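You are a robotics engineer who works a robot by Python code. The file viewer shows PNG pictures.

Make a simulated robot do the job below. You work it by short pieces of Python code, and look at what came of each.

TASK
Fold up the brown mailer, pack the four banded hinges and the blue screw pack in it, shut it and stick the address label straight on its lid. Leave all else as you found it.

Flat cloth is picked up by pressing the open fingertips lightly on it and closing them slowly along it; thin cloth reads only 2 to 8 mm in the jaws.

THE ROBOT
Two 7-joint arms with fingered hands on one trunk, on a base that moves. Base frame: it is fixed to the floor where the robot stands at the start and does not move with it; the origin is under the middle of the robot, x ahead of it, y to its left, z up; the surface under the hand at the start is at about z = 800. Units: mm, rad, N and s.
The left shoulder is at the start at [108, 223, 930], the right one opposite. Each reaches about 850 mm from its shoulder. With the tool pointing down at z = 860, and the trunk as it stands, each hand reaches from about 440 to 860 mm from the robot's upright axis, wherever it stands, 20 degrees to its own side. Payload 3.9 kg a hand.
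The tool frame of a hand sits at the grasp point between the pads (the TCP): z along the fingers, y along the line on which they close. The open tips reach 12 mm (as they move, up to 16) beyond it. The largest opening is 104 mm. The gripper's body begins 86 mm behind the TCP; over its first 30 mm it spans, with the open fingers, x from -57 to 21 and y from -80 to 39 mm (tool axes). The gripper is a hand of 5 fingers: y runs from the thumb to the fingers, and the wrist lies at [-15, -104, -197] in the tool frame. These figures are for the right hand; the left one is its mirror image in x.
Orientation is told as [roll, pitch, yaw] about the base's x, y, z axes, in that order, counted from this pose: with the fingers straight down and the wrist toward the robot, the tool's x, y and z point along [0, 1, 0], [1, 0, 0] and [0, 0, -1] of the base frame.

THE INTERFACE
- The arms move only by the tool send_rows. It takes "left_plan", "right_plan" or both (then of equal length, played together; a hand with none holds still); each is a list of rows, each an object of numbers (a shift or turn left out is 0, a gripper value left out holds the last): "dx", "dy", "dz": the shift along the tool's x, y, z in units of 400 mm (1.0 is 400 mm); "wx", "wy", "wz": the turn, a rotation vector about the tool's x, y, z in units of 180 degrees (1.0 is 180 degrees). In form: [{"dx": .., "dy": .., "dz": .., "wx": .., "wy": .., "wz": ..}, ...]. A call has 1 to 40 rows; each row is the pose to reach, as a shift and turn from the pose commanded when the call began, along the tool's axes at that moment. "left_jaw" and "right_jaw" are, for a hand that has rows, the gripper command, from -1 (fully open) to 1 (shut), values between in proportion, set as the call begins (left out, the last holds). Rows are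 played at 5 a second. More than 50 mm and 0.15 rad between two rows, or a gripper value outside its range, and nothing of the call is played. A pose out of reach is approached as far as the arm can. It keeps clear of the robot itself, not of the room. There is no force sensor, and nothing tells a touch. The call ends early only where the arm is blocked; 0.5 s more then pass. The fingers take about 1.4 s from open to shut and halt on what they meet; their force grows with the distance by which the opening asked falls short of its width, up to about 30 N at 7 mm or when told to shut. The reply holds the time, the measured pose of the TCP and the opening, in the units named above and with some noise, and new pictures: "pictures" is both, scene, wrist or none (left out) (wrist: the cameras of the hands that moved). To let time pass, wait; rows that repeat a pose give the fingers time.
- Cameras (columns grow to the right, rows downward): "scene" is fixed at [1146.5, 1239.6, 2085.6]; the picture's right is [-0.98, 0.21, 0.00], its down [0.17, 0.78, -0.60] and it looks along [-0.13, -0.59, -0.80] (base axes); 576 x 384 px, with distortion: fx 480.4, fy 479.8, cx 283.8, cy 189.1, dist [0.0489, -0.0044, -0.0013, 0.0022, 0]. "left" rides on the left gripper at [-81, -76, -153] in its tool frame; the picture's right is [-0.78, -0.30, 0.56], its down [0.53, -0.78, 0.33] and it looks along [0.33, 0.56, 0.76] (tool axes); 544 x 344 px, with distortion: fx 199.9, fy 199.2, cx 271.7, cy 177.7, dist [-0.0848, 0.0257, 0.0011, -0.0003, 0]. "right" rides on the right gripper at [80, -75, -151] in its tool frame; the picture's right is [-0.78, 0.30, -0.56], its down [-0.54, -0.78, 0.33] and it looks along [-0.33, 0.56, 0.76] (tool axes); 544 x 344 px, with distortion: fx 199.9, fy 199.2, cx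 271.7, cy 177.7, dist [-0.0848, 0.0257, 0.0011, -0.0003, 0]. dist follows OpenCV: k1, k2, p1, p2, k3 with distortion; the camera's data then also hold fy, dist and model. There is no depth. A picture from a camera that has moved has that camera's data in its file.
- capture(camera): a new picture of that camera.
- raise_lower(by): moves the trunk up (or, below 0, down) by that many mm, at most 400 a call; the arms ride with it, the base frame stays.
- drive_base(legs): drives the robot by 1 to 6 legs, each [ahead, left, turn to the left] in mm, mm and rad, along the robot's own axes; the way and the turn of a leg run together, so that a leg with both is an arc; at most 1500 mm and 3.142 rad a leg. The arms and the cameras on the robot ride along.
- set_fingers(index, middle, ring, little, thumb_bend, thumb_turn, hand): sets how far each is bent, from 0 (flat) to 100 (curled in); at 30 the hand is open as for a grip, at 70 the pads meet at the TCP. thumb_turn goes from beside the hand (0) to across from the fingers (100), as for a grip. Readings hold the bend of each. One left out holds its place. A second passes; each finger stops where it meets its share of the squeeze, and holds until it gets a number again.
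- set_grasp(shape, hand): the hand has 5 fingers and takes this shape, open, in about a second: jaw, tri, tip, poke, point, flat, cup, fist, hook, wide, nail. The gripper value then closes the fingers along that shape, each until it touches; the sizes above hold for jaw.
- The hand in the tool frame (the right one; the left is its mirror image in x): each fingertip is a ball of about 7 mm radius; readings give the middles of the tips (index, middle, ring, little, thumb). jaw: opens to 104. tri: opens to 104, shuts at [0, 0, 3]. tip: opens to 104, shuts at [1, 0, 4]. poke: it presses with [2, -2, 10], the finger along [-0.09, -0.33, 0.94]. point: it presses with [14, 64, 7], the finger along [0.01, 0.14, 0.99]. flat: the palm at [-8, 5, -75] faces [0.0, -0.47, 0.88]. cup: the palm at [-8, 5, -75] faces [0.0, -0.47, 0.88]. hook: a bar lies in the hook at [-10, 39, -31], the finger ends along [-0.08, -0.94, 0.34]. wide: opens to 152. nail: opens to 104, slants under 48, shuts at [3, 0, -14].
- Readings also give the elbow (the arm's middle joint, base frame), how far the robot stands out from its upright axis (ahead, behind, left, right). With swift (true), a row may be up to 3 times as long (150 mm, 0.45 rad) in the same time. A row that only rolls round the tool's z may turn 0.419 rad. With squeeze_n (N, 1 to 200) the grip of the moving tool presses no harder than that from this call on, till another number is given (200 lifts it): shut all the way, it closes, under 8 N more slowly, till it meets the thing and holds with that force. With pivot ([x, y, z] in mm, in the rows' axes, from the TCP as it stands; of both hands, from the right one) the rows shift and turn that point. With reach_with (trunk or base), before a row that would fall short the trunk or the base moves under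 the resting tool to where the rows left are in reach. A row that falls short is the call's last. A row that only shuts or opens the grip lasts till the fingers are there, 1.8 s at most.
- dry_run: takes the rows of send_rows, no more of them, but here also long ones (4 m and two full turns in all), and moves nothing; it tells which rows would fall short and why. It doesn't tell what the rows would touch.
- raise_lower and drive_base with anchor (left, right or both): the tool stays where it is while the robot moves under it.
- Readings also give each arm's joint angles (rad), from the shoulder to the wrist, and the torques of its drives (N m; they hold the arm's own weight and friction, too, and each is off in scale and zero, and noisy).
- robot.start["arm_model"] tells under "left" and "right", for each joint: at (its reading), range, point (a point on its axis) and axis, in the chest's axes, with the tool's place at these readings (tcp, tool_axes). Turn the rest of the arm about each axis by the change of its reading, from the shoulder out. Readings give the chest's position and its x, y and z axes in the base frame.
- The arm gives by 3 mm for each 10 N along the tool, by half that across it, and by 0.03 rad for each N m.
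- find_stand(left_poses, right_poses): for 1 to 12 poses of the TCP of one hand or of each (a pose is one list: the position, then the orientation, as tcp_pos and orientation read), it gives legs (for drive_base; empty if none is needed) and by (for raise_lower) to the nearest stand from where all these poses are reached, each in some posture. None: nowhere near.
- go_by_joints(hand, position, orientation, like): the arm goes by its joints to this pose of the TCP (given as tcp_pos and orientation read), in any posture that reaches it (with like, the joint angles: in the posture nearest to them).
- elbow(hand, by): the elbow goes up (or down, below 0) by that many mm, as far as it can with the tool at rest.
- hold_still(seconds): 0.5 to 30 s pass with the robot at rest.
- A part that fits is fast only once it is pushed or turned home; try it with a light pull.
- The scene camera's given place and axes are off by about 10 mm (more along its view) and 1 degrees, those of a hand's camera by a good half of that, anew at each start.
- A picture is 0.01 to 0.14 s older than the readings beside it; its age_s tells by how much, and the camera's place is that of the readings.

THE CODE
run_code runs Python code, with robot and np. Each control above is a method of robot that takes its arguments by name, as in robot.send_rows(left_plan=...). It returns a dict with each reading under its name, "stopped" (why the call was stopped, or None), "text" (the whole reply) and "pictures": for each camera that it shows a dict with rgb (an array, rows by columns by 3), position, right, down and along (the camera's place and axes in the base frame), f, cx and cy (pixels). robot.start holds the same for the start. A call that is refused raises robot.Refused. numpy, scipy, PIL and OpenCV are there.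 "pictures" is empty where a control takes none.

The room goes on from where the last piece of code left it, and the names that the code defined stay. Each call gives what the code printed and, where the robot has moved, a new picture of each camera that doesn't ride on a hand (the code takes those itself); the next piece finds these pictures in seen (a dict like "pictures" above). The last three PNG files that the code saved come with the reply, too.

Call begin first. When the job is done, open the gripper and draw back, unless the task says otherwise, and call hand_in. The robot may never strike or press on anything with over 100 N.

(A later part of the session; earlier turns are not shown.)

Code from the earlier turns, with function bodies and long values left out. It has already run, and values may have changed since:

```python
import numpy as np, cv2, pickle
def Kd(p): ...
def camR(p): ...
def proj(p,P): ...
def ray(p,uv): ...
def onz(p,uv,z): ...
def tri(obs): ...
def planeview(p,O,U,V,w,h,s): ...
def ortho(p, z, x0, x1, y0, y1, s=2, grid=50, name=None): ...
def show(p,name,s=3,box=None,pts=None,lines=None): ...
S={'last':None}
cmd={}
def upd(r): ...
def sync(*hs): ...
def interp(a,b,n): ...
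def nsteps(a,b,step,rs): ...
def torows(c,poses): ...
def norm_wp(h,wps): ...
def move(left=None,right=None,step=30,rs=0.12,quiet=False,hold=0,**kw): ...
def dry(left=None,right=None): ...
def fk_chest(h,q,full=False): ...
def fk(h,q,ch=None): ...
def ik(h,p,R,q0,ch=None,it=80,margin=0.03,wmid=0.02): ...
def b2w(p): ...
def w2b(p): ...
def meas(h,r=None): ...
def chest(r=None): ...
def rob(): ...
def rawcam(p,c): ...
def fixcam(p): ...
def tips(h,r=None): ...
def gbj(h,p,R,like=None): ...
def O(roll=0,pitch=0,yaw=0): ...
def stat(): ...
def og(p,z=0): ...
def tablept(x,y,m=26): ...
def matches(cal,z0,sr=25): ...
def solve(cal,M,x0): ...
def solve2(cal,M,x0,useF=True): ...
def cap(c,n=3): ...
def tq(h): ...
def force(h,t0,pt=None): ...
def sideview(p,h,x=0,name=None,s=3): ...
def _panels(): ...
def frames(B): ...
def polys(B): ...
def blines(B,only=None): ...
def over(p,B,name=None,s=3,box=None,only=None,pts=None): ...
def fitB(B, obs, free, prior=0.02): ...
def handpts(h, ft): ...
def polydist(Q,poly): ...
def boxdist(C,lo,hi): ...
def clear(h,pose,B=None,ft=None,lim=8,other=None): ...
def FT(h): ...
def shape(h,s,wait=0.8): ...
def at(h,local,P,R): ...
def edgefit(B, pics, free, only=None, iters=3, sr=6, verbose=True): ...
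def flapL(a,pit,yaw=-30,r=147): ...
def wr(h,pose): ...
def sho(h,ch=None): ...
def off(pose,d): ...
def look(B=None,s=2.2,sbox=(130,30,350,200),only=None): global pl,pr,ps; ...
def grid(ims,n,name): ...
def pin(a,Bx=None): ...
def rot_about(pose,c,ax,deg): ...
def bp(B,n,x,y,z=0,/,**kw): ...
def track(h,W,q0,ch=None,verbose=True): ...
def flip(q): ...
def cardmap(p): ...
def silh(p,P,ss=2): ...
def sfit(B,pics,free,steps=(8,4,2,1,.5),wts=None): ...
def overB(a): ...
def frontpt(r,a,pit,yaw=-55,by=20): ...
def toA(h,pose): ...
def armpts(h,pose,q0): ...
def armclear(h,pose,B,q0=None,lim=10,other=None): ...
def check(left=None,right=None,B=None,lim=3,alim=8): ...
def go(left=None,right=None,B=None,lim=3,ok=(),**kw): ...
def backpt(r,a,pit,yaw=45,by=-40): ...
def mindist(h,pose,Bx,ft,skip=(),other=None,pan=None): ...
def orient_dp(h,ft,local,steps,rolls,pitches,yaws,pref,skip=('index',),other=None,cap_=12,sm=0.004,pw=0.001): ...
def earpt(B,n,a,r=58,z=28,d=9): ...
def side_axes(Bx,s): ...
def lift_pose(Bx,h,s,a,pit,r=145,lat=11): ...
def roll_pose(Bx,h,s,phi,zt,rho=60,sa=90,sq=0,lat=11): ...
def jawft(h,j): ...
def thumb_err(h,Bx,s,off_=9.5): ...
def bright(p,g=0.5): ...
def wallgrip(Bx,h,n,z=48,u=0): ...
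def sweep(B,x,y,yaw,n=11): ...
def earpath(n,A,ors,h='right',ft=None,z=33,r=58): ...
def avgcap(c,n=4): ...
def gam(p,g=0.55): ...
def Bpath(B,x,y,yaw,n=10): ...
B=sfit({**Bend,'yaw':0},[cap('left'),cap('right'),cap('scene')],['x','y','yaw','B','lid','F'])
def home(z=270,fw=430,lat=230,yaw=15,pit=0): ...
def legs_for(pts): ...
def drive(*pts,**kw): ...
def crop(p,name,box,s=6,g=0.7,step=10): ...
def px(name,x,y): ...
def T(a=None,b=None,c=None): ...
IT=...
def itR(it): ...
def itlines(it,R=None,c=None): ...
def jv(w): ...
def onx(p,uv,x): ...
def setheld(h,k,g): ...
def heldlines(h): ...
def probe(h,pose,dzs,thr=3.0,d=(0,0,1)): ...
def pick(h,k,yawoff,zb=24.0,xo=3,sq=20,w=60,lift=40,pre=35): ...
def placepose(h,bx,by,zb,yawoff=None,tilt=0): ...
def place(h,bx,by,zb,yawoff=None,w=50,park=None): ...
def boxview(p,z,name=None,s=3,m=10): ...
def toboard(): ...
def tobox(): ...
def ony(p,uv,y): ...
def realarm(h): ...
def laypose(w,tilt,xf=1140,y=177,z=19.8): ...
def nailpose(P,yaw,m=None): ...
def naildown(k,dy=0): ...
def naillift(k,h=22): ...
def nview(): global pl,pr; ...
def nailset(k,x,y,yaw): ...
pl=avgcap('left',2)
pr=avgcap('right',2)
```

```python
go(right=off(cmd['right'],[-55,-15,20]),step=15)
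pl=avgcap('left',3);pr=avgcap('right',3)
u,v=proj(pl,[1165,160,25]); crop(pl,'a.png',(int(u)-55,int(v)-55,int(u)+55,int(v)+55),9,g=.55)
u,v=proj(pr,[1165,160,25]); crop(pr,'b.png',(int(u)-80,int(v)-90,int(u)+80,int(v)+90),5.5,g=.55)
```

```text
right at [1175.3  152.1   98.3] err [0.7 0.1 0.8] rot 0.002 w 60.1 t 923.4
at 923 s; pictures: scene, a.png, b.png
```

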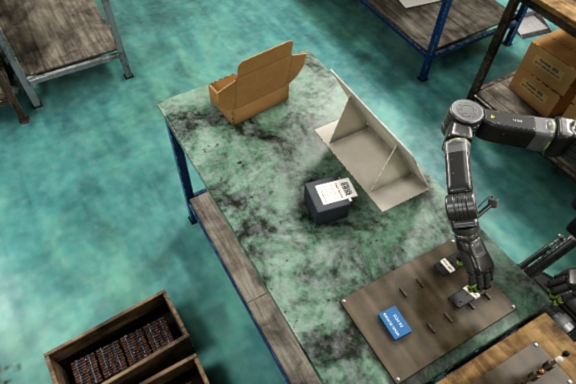

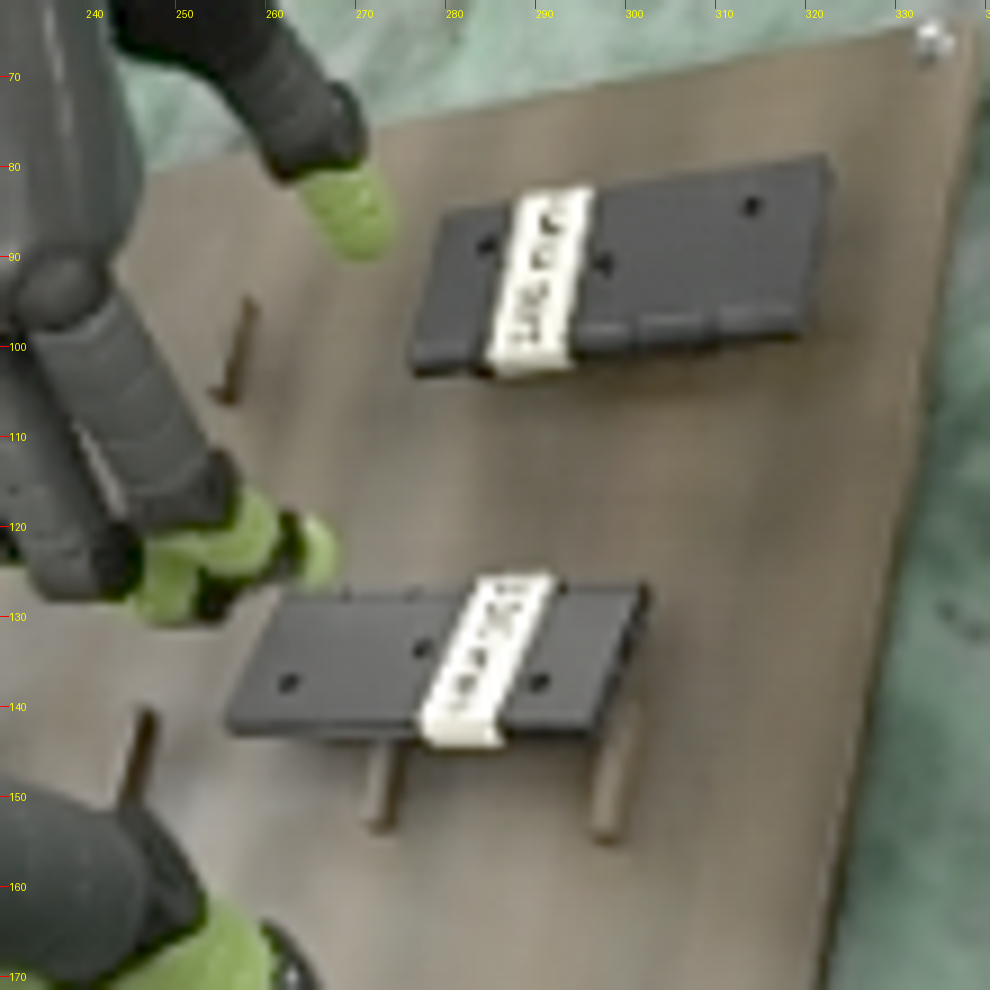

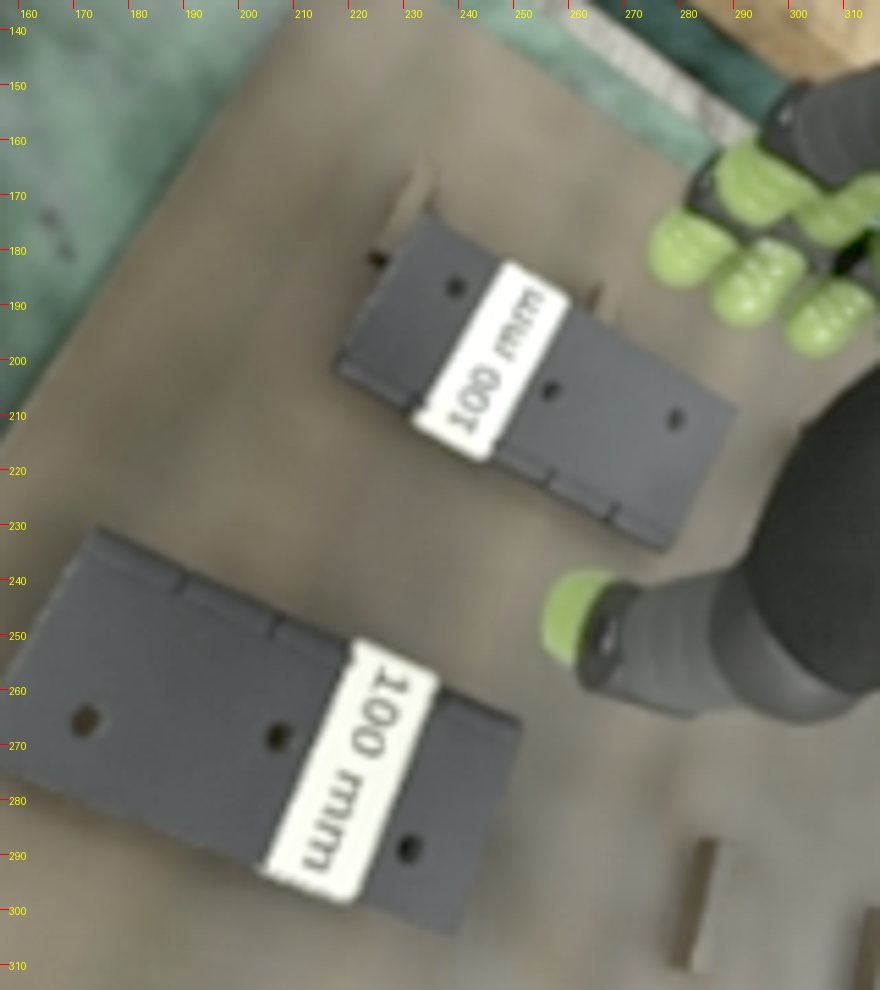

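```python
for k,v in {'K2h1':((540,683),(456,288)),'K2h2':((423,649),(550,391)),'K2h3':((289,683),(676,419)),'K2 low near':((643,586),(337,366)),'K2 low far':((287,592),(668,549)),'K2 high near':((592,721),(431,214)),'K2 high far':((224,720),(737,408)),
 'K1h1':((752,206),(86,720)),'K1h2':((603,265),(279,737)),'K1h3':((487,246),(409,849)),'ribB end':((379,822),(603,284)),'ribA end':((606,832),(424,163))}.items(): print(k,T(*v)[1])
```

```text
K2h1 [1210.7  180.8   27.9] [1.1 1.1]
K2h2 [1201.3  146.9   25.4] [0.9 0.9]
K2h3 [1211.   112.7   28.6] [1.4 1.4]
K2 low near [1182.8  195.6   17. ] [0.9 0.9]
K2 low far [1182.4   97.7   18.7] [1.4 1.4]
K2 high near [1221.3  196.5   32.4] [2.2 2.2]
K2 high far [1221.8   97.8   31.7] [1.8 1.8]
K1h1 [1095.3  209.2   27.6] [0.9 0.9]
K1h2 [1105.6  174.4   27.3] [0.7 0.7]
K1h3 [1095.7  140.4   27.1] [1.1 1.1]
ribB end [1241.4  140.4   17.7] [0.7 0.7]
ribA end [1241.5  200.1   19.5] [0.7 0.7]
at 923 s; pictures: none, as the robot has not moved
```

```python
IT['K1'].update(c=[1105.6,174.4,25],yaw=0); IT['K2'].update(c=[1202.5,146.7,21],yaw=0,pit=-17)
shape('right','nail'); move(right=(None,None),right_jaw=jv(49),hold=4,quiet=True); print(FT('right')[[0,4]])
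m=FT('right')[[0,4]].mean(0)
g=at('right',m,[1202.5,147,23.5],O(0,-8,0))
go(right=[off(g,[0,0,45])],B=B); go(right=[off(g,[0,0,16])],step=8,hold=1); realarm('right')
e=meas('right')[0]-cmd['right'][0]; g=off(g,-0.7*e*[1,1,0])
dz=probe('right',g,[7,5,3.5,2,0.5,-1,-2.5,-4],thr=3.0)
pl=avgcap('left',2);pr=avgcap('right',2)
u,v=proj(pl,meas('right')[0]); show(gam(pl,.6),'a.png',7,(int(u)-60,int(v)-60,int(u)+60,int(v)+50),pts=tips('right')); show(gam(pr,.6),'b.png',5,(170,110,370,280),lines=itlines(IT['K2']),pts=tips('right'))
```

```text
[[  1.5  32.3 -13.3]
 [  1.  -31.9 -13.2]]
right at [1203.9  145.6   54.8] err [-0.2 -0.2 -0.6] rot 0.006 w 49.2 t 927.9
right at [1205.1  145.3   26.7] err [ 0.9 -0.5  0.3] rot 0.006 w 49.2 t 929.2
right elbow [853. 336. 253.] nearest stand2 27
5 [1203.9  145.1   15.6] [-0.9 -0.3  1.4] [[1234.1, 146.5, 33.1], [1194.4, 136.0, 61.1], [1170.5, 146.2, 24.4]]
3.5 [1203.4  145.2   13.5] [-0.8 -0.3  1.9] [[1233.6, 146.6, 31.0], [1193.9, 136.0, 59.0], [1170.0, 146.3, 22.3]]
2 [1203.4  144.8   12.5] [-0.1 -1.   1.2] [[1233.6, 146.2, 30.0], [1193.9, 135.6, 58.0], [1170.0, 145.9, 21.3]]
0.5 [1203.3  145.3   11.8] [-0.2 -0.   0.8] [[1233.5, 146.7, 29.3], [1193.9, 136.2, 57.3], [1169.9, 146.4, 20.6]]
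-1 [1202.5  145.6   11. ] [ 0.5 -0.9  2.5] [[1232.8, 146.9, 28.5], [1193.1, 136.4, 56.5], [1169.2, 146.6, 19.8]]
-2.5 [1202.6  145.5   10.8] [-0.  -0.6  4.1] [[1232.9, 147.0, 28.3], [1193.3, 136.4, 56.4], [1169.3, 146.5, 19.7]]
at 934 s; pictures: scene, a.png, b.png
```

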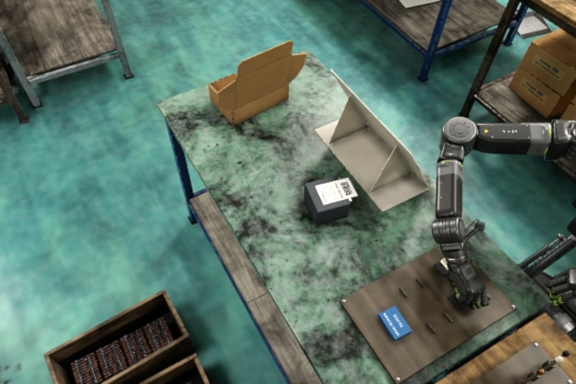

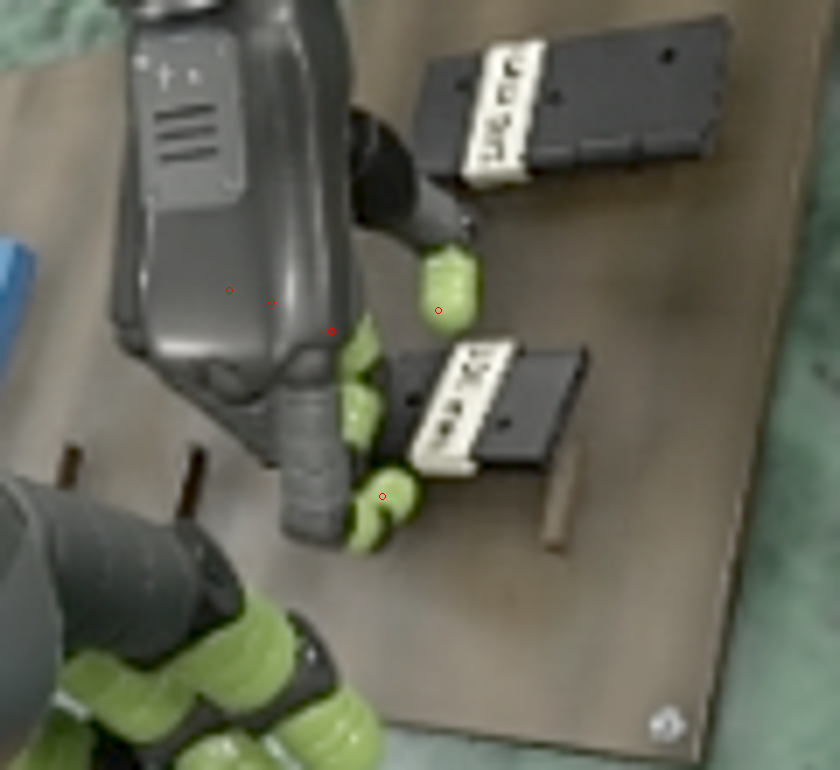

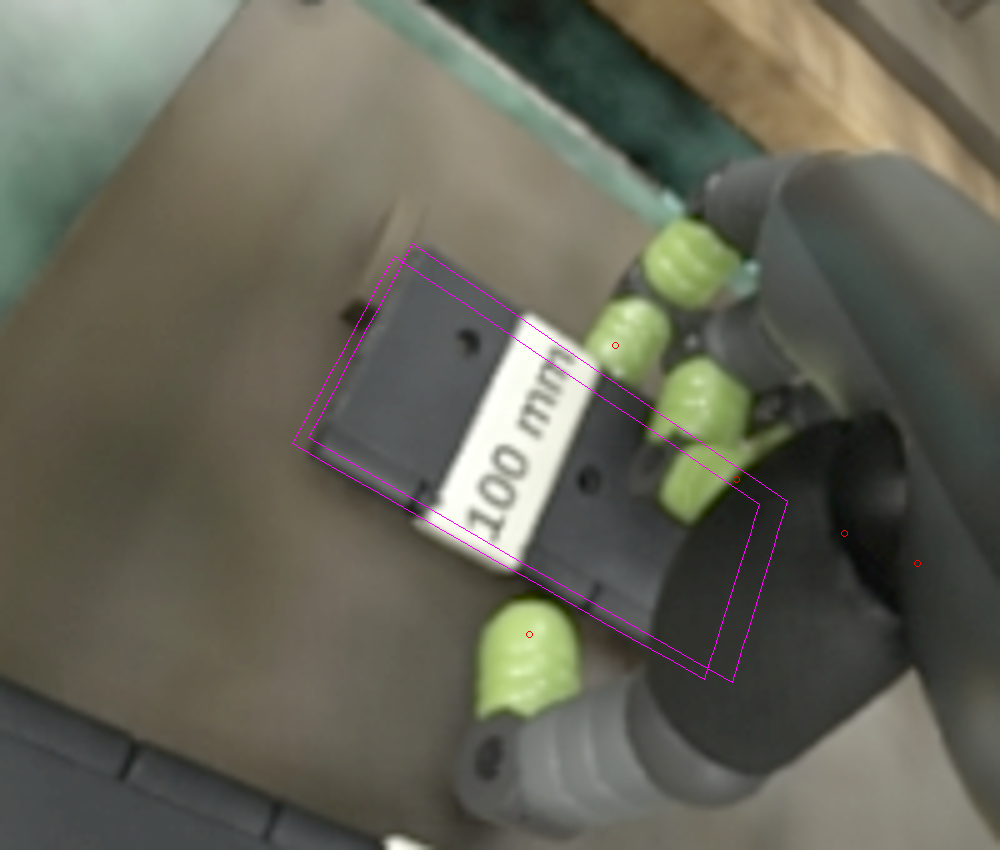

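```python
go(right=(None,None),right_jaw=1,squeeze_n=6,hold=6); print(tips('right')[[0,4]].round(1).tolist())
g0=cmd['right']; setheld('right','K2',(meas('right')[0],g0[1]))
m=FT('right')[[0,4]].mean(0)
go(right=[off(g0,[0,0,8]),at('right',m,[1205,149,44],O(0,-2,0))],step=4,rs=0.03,hold=1); print(tips('right')[[0,4]].round(1).tolist())
nview()
```

```text
right at [1201.6  145.5    9.4] err [-1.9 -0.5  1.5] rot 0.005 w 40.9 t 936.0
[[1227.4, 146.7, 27.4], [1171.9, 146.9, 20.0]]
right at [1205.   147.5   28.8] err [-0.5 -0.2 -0.8] rot 0.003 w 40.1 t 937.6
[[1230.3, 148.5, 43.5], [1176.6, 148.9, 42.4]]
at 938 s; pictures: scene, a.png, b.png
```

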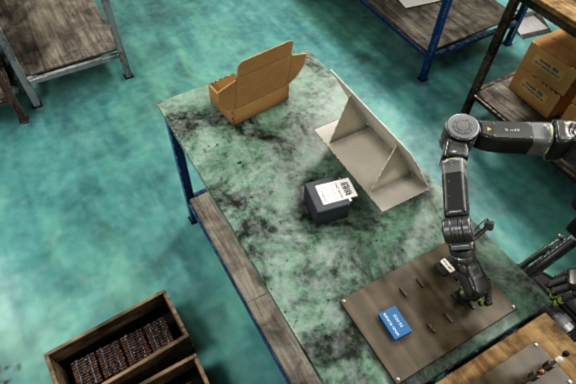

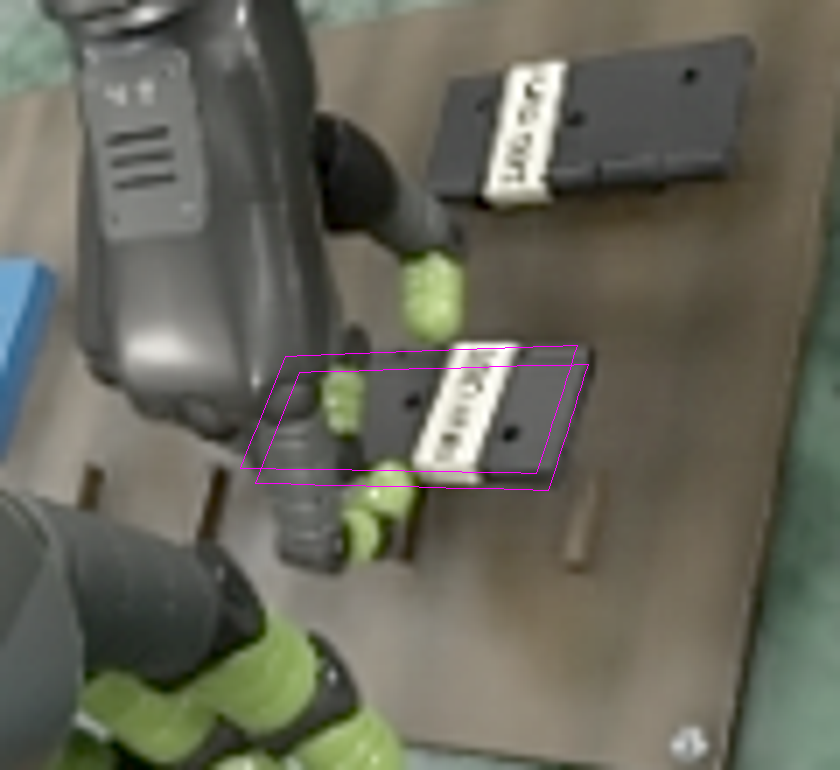

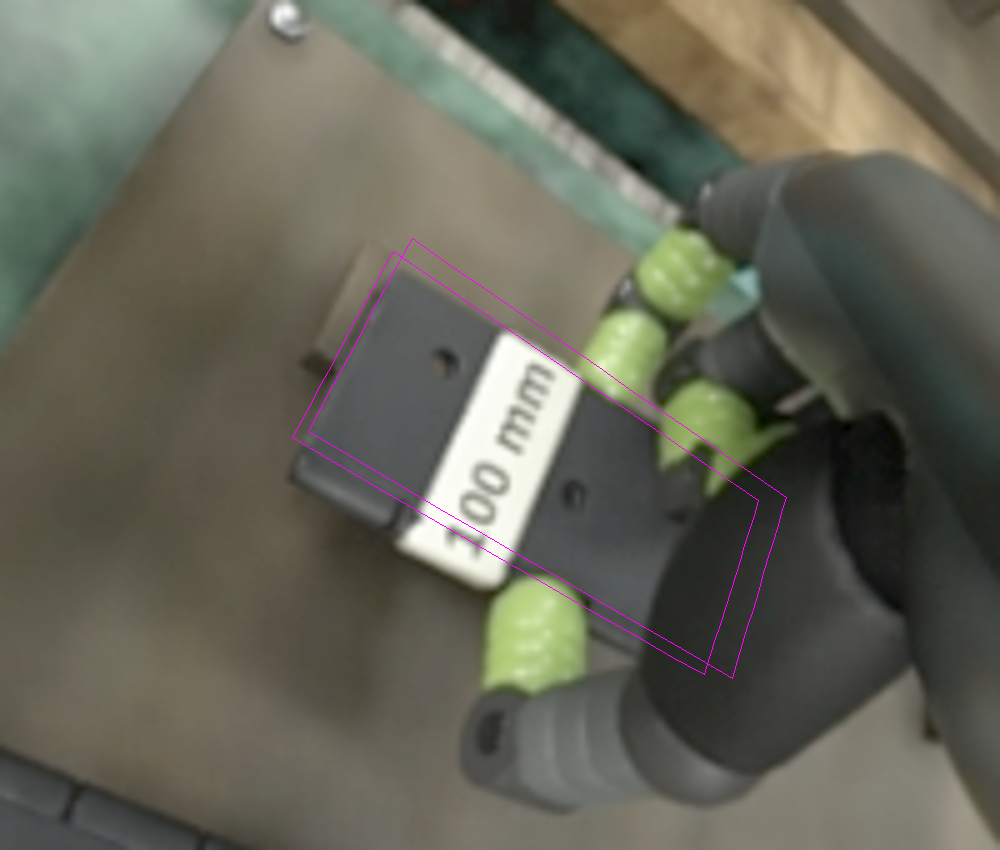

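```python
g=nailpose([1228.5,170,31.5],0)
go(right=[off(g,[0,0,13])],step=5,rs=0.025); w=S['last']['right_width']
if w>35:
    probe('right',g,[6,4,2,0.5,-1,-2.5],thr=2.5)
    go(right=(None,None),right_jaw=jv(52),hold=4)
go(right=off(cmd['right'],[0,0,20]),step=6); go(right=off(cmd['right'],[-25,0,45]),step=15)
shape('right','jaw'); move(right=(None,None),right_jaw=jv(60),hold=3,quiet=True)
pl=avgcap('left',2);pr=avgcap('right',2)
ortho(gam(pl,.6),29,1060,1280,90,250,s=4,grid=10,name='a.png'); ortho(gam(pr,.6),29,1060,1280,90,250,s=4,grid=10,name='b.png')
```

```text
right at [1229.9  169.2   31.2] err [0.2 0.4 0.9] rot 0.004 w 39.5 t 939.3
4 [1229.6  167.6   21.6] [-0.9 -0.3  1.9] [[1255.3, 168.5, 34.5], [1227.8, 159.0, 79.7], [1201.7, 169.7, 36.6]]
2 [1231.2  168.4   18.8] [ 0.2 -0.5  1. ] [[1256.9, 169.4, 31.7], [1229.4, 159.8, 76.9], [1203.3, 170.6, 33.8]]
0.5 [1231.2  168.3   18.4] [-0.7 -0.6  3.2] [[1257.0, 169.2, 31.3], [1229.4, 159.7, 76.5], [1203.4, 170.5, 33.4]]
right at [1230.   168.4   17.4] err [ 0.4 -0.5 -0.4] rot 0.004 w 52.4 t 944.2
right at [1230.4  167.9   37.3] err [ 0.8 -0.9 -0.5] rot 0.004 w 52.4 t 945.4
right at [1205.8  168.    83.5] err [ 1.2 -0.9  0.7] rot 0.005 w 52.4 t 946.6
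at 950 s; pictures: scene, a.png, b.png
```

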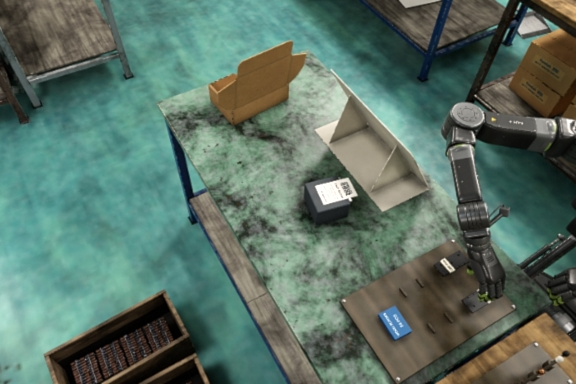

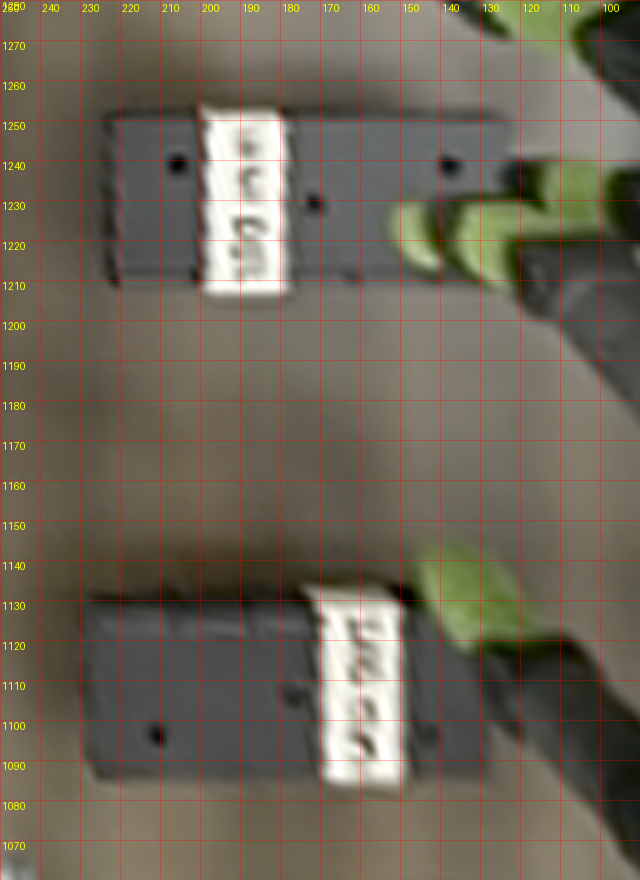

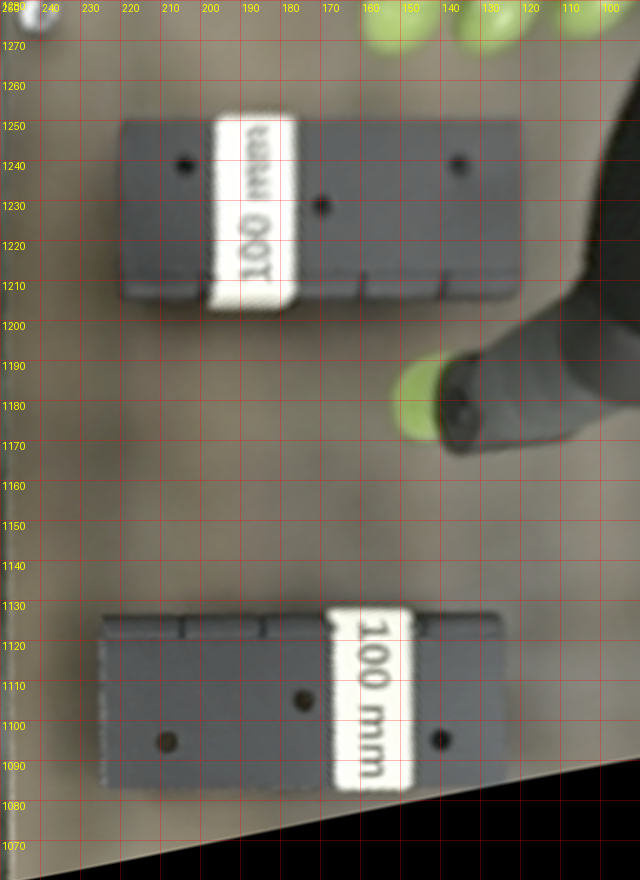

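```python
IT['K1'].update(c=[1105.3,174.5,25],yaw=0,pit=0); IT['K2'].update(c=[1228.3,170.5,25],yaw=0,pit=0)
def pick(h,k,yawoff,zb=22.0,xo=3,sq=20,w=60,lift=40,pre=35):
    it=IT[k]; sg=1 if h=='right' else -1
    g=at(h,[-xo*sg,0,3.7],[it['c'][0],it['c'][1],zb],itR(it)@O(0,0,yawoff))
    go(**{h:[off(g,[0,0,pre]),off(g,[0,0,8]),off(g,[0,0,2])],h+'_jaw':jv(w)},step=8,hold=1)
    es=[meas(h)[0]-cmd[h][0]]
    for _ in range(2): move(**{h:(None,None)},quiet=True); es.append(meas(h)[0]-cmd[h][0])
    e=np.mean(es,0); g2=off(g,-e)
    go(**{h:g2},step=2,hold=1); print('open',tips(h).round(1).tolist())
    go(**{h:(None,None),h+'_jaw':1},squeeze_n=sq,hold=4); t1=tips(h); print(t1.round(1).tolist())
    setheld(h,k,g)
    if S['last'][h+'_width']<0.6*min(it['sz'][:2]): print('BAD GRIP'); return
    go(**{h:off(g2,[0,0,lift])},step=8,hold=1); print(tips(h).round(1).tolist())
pick('right','K2',0)
nview()
```

```text
right at [1228.2  173.2   28. ] err [-0.1 -0.3  0.3] rot 0.004 w 59.7 t 952.4
right at [1228.1  172.    24.5] err [-0.2 -1.5 -0.8] rot 0.003 w 59.7 t 953.9
open [[1265.4, 178.5, 20.5], [1265.2, 161.5, 20.8], [1266.1, 144.9, 24.3], [1267.9, 128.6, 36.2], [1190.4, 171.8, 22.0]]
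right at [1228.   171.9   24.3] err [-0.3 -1.5 -1. ] rot 0.004 w 36.8 t 956.2
[[1255.1, 177.6, 21.1], [1254.0, 160.4, 19.6], [1254.8, 143.7, 24.9], [1251.0, 128.8, 36.1], [1200.7, 172.7, 21.1]]
right at [1229.3  172.4   64.5] err [ 1.  -1.1 -0.8] rot 0.003 w 36.3 t 957.6
[[1255.8, 178.6, 61.2], [1255.3, 160.8, 59.8], [1256.1, 144.1, 65.1], [1252.2, 129.2, 76.2], [1202.3, 172.5, 60.9]]
at 958 s; pictures: scene, a.png, b.png
```

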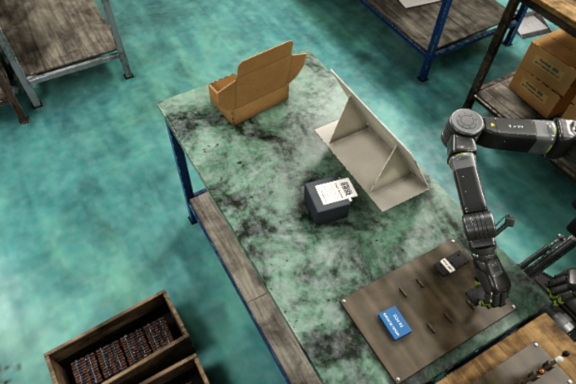

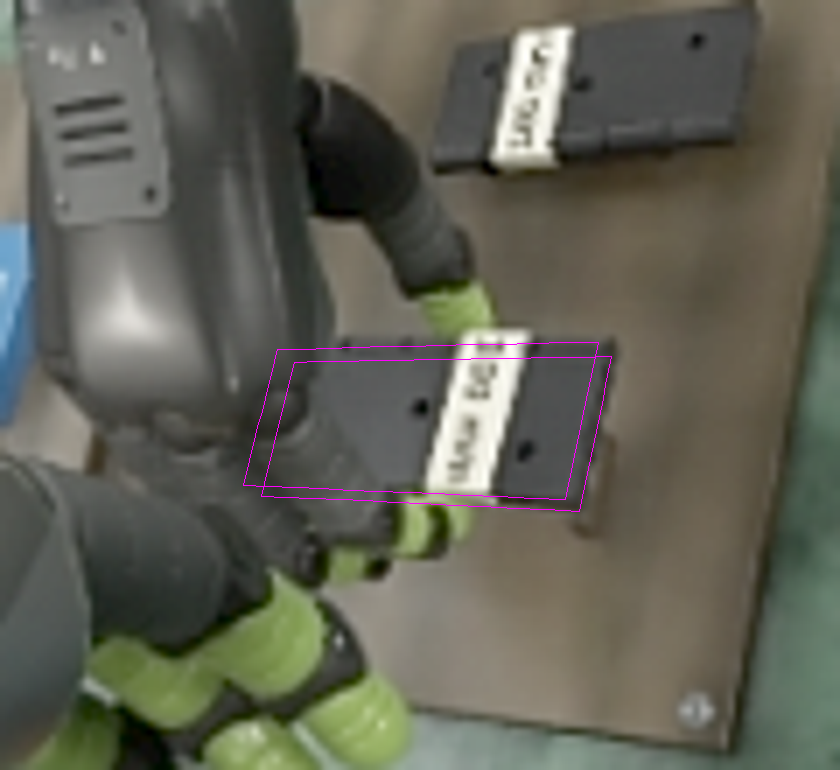

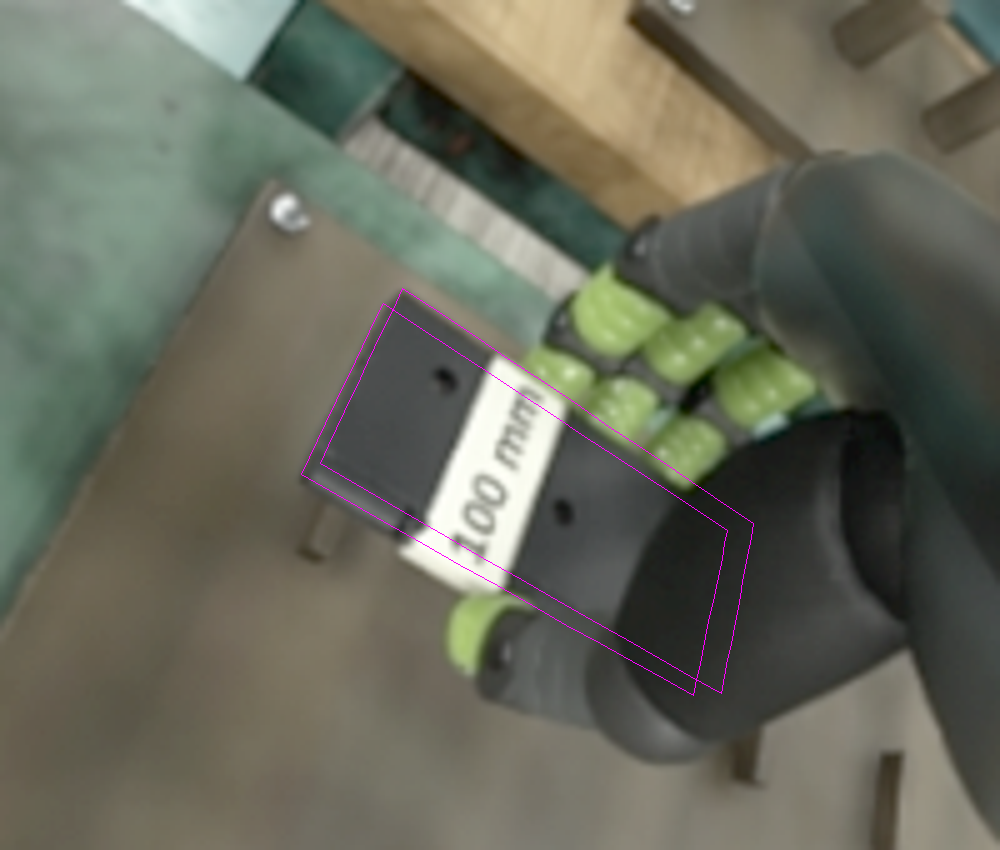

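```python
go(right=[off(cmd['right'],[-30,20,90]),(np.array([1000,300,260.]),O(0,0,-55))],B=B,step=25,rs=0.1); realarm('right')
gK1=at('left',[3,0,3.7],[1105.3,174.5,22],O(0,0,180))
print(armclear('left',gK1,B,lim=100)[1])
go(left=[off(gK1,[60,20,120]),off(gK1,[0,0,40])],B=B,left_jaw=jv(60)); realarm('left')
pick('left','K1',180); realarm('left')
pl=avgcap('left',2); show(gam(pl,.6),'a.png',4,(130,100,400,300),lines=heldlines('left'))
```

```text
right at [1001.1  299.9  259.4] err [ 1.1 -0.1 -0.6] rot 0.005 w 36.2 t 961.5
right elbow [737. 560. 308.] nearest stand 222
{'pin0:arm': 70, 'pin1:arm': 84}
left at [1104.2  177.1   65.9] err [-1.1 -0.4  0.2] rot 0.007 w 59.9 t 964.9
left elbow [1491.  257.  314.] nearest pin0 90
left at [1102.9  178.9   28.6] err [-2.4  1.4  0.9] rot 0.005 w 59.9 t 966.8
left at [1105.5  177.1   25.3] err [-2.3 -0.2  0.3] rot 0.005 w 59.9 t 968.4
open [[1068.9, 183.9, 21.5], [1068.9, 166.5, 21.5], [1068.9, 149.3, 25.1], [1066.0, 135.6, 37.8], [1144.0, 176.7, 21.5]]
left at [1105.4  177.1   24.8] err [-2.4 -0.3 -0.2] rot 0.005 w 19.3 t 970.9
[[1095.7, 182.5, 23.0], [1094.8, 167.6, 22.9], [1087.0, 150.6, 26.2], [1088.9, 135.7, 38.2], [1113.4, 177.7, 26.2]]
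BAD GRIP
left elbow [1489.  256.  292.] nearest pin0 66
at 971 s; pictures: scene, a.png
```

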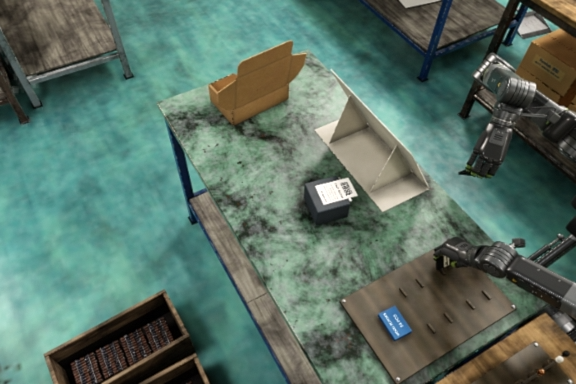

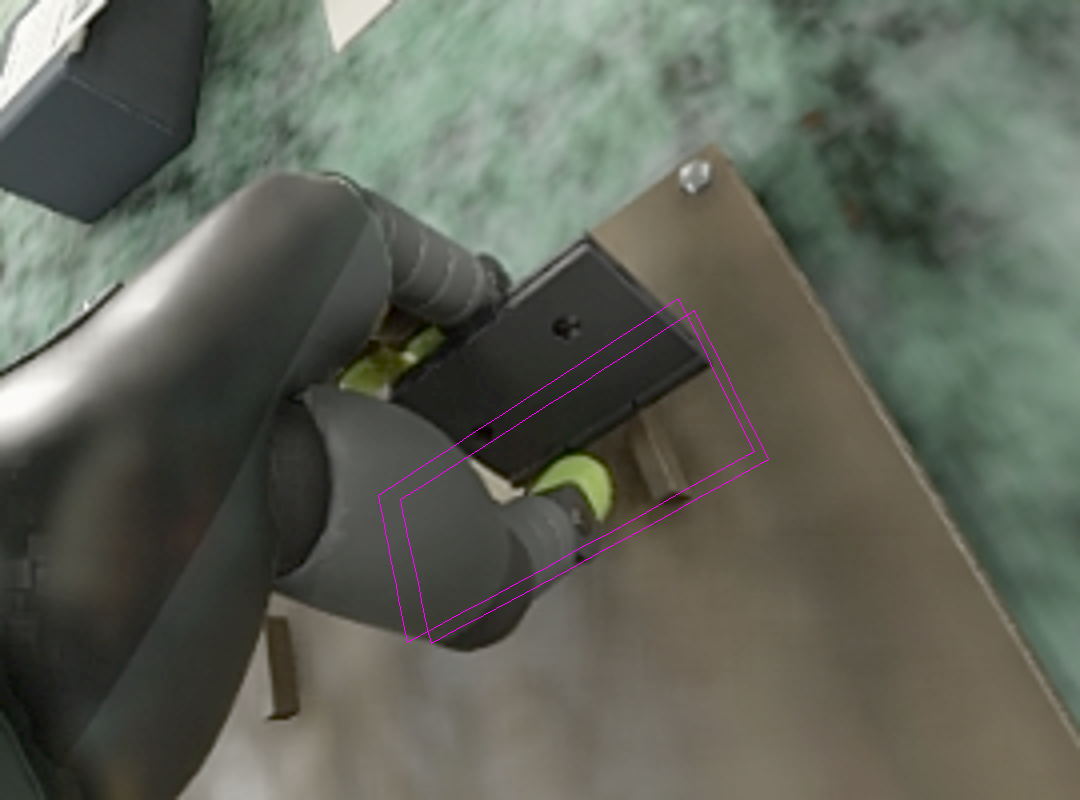

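```python
go(right=[(np.array([960,300,170.]),O(0,-10,-70))],B=B,step=25,rs=0.1); realarm('right')
pl=avgcap('left',2);pr=avgcap('right',2)
crop(pl,'a.png',(190,140,340,280),7,g=0.55)
u,v=proj(pr,meas('left')[0]); print(u,v); crop(pr,'b.png',(int(u)-60,max(0,int(v)-60),int(u)+60,max(0,int(v)-60)+120),8,g=.55)
print(tips('left').round(1),S['last']['left_width'],S['last']['right_width'])
```

```text
right at [962.4 298.2 170.9] err [ 2.4 -1.8  0.9] rot 0.004 w 6.3 t 972.4
right elbow [749. 668. 242.] nearest stand2 189
208.00493539555157 142.32987885676906
[[1101.9  183.2   23.3]
 [1100.8  165.6   23.7]
 [1094.1  149.8   25.9]
 [1090.3  134.3   37.7]
 [1109.5  175.    25.7]] 6.8 6.3
at 972 s; pictures: scene, a.png, b.png
```

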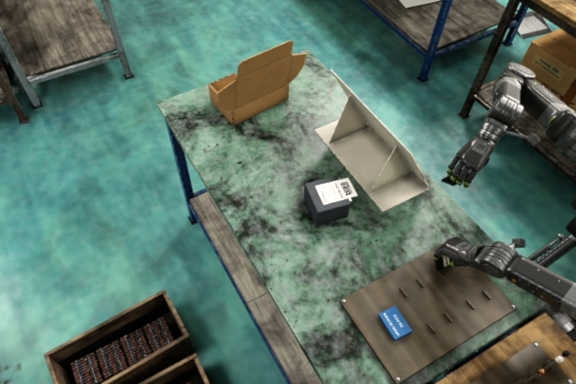

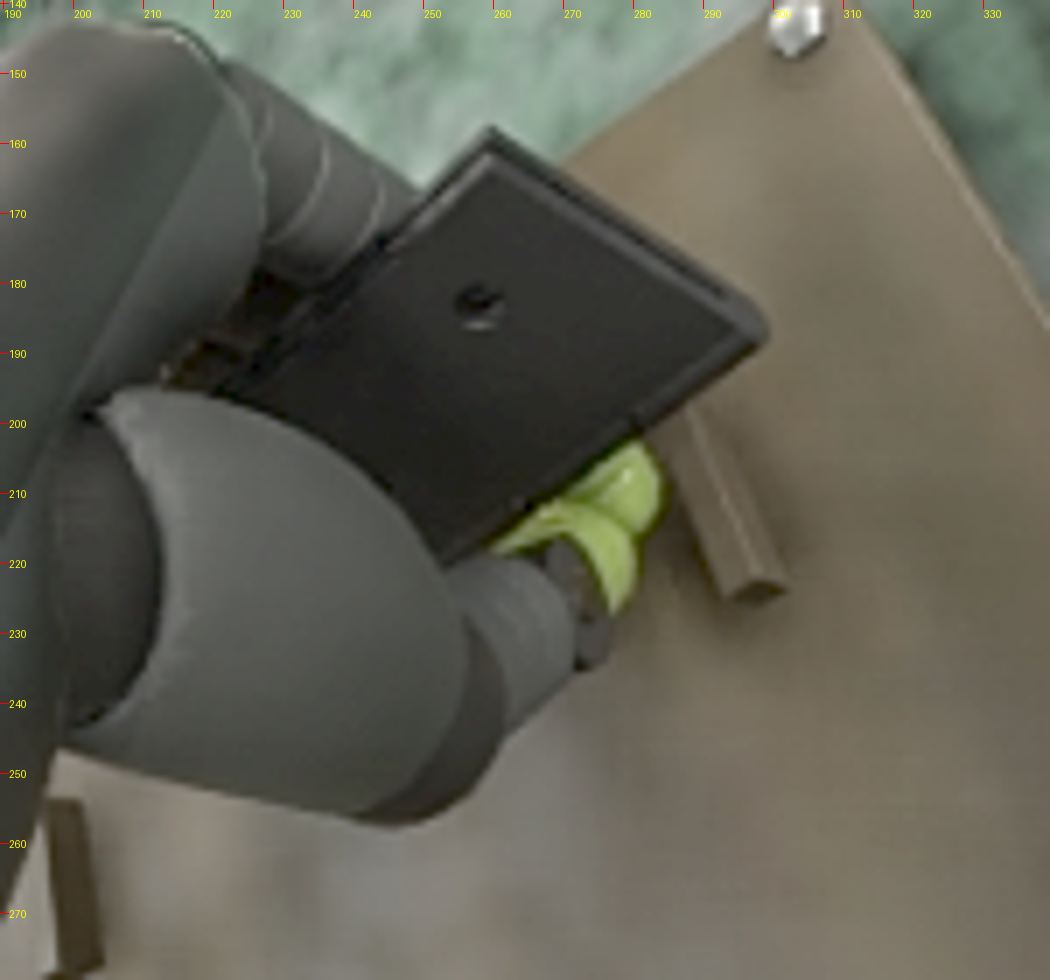

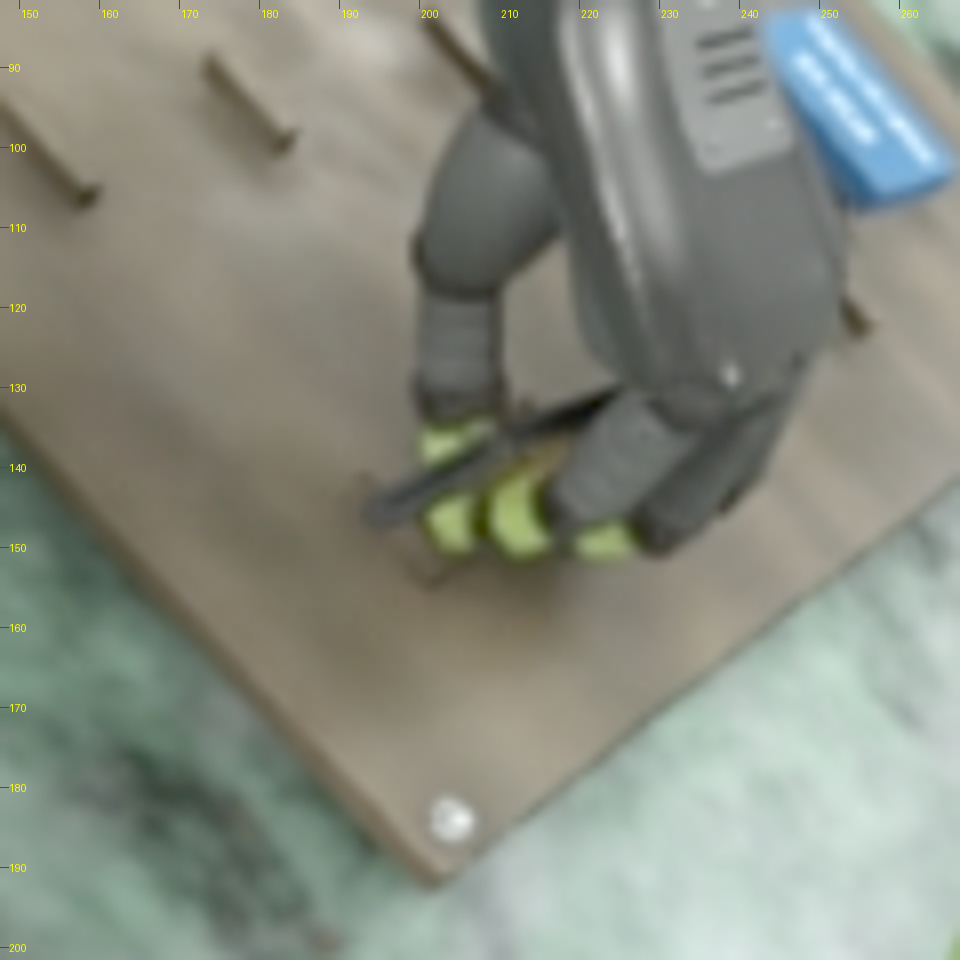

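```python
crop(pr,'a.png',(200,120,380,290),6,g=0.5); print(FT('right'),FT('left')); show(pr,'b.png',2)
ps=cap('scene'); show(gam(ps,.6),'c.png',9,(420,120,520,210))
```

```text
[[  6.1   7.1   3.3]
 [-11.3   6.3   3.1]
 [-26.6  16.5  -0.5]
 [-45.3  20.9 -11.3]
 [  2.7  -2.   -0.7]] [[ -6.6   3.2   1.5]
 [ 11.    4.2   1.1]
 [ 26.8  10.8  -1.1]
 [ 42.3  14.6 -12.8]
 [  1.5  -4.5  -0.9]]
at 972 s; pictures: a.png, b.png, c.png
```

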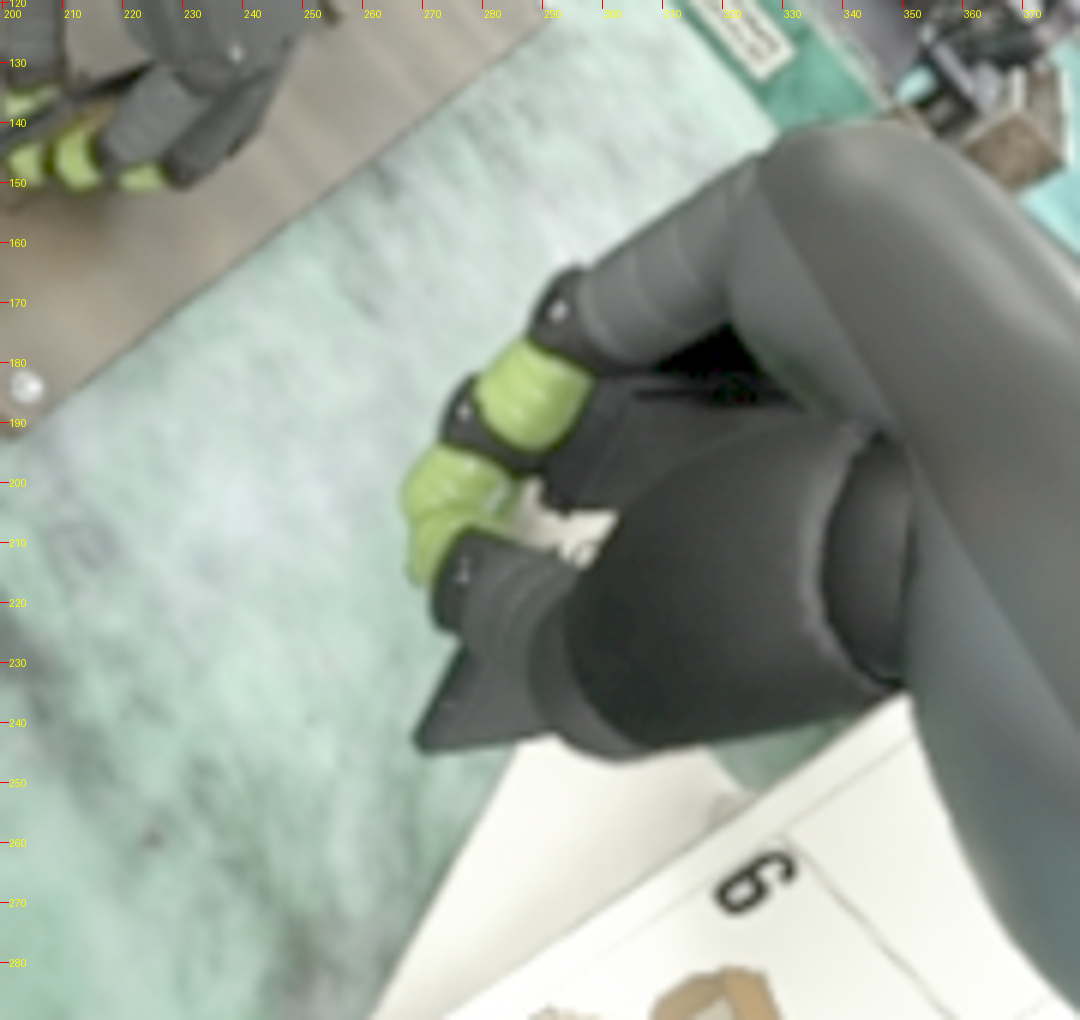

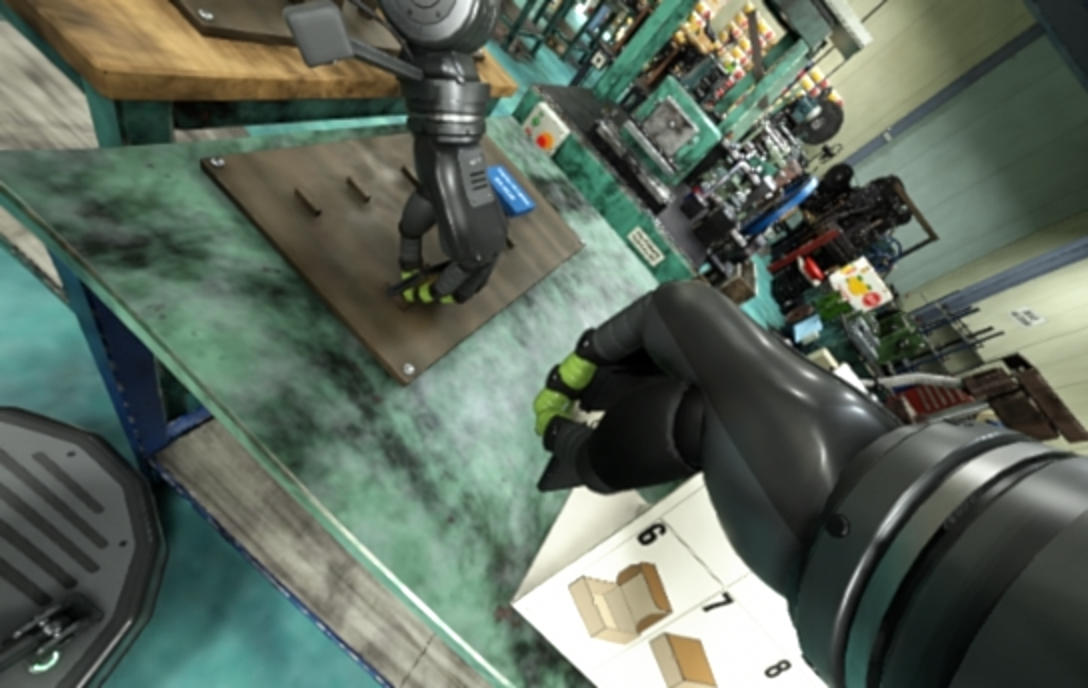

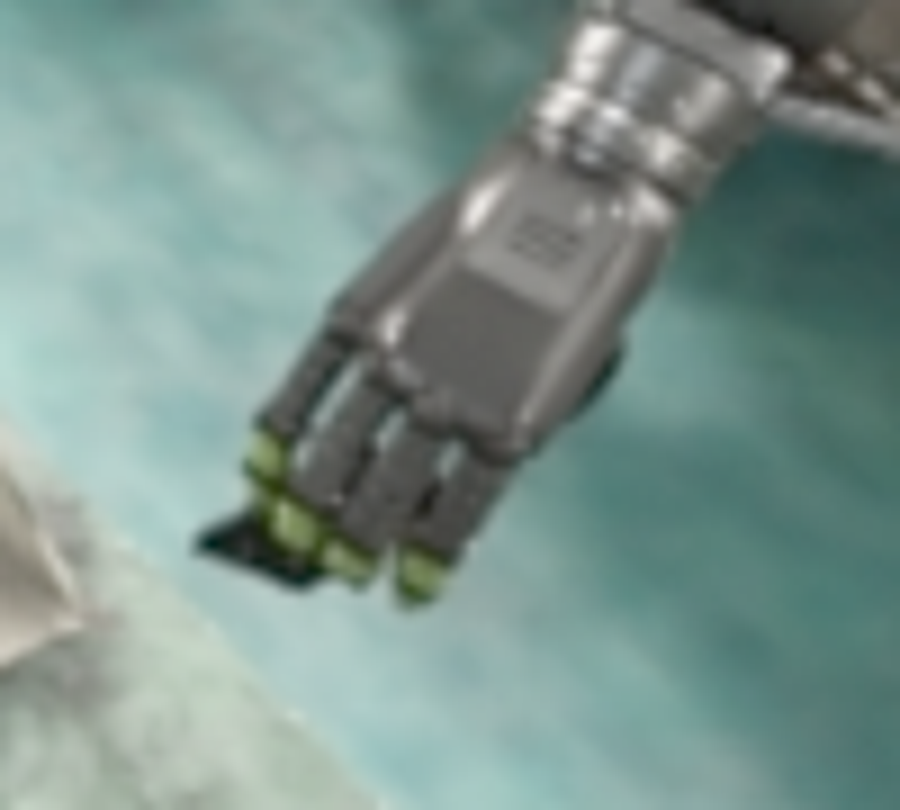

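```python
p,R=meas('right')
for q in ((195,545),(310,590)):
    X,r=tri([(pr,px('a.png',422,748)),(ps,(420+q[0]/9,120+q[1]/9))]); print(X.round(1),np.round(r,1),(R.T@(X-p)).round(1))
for q in ((195,545),(310,590),(250,510)):
    v=R.T@ray(ps,(420+q[0]/9,120+q[1]/9))[0]; c=R.T@(ps['position']-p); print([(c+v*(y-c[1])/v[1]).round() for y in (-20,0,20)])
tg=(np.array([960,215,70.]),O(0,-10,-70))
print(check(right=[tg,off(tg,[0,0,-55])],B=B),armclear('right',off(tg,[0,0,-55]),B,lim=100)[1])
```

```text
[909.5 287.7 107.6] [12.5 12.5] [-53.5 -19.   60.8]
[932.2 302.5 121.2] [3.5 3.5] [-27.1 -22.8  46.4]
[array([-64., -20.,  54.]), array([-61.,   0.,  38.]), array([-57.,  20.,  22.])]
[array([-24., -20.,  46.]), array([-21.,   0.,  30.]), array([-18.,  20.,  15.])]
[array([-53., -20.,  30.]), array([-50.,   0.,  14.]), array([-46.,  20.,  -2.])]
{} {'stand:arm': 95, 'stand2:arm': 57, 'stand3:arm': 41, 'stand4:arm': 79}
at 972 s; pictures: none, as the robot has not moved
```

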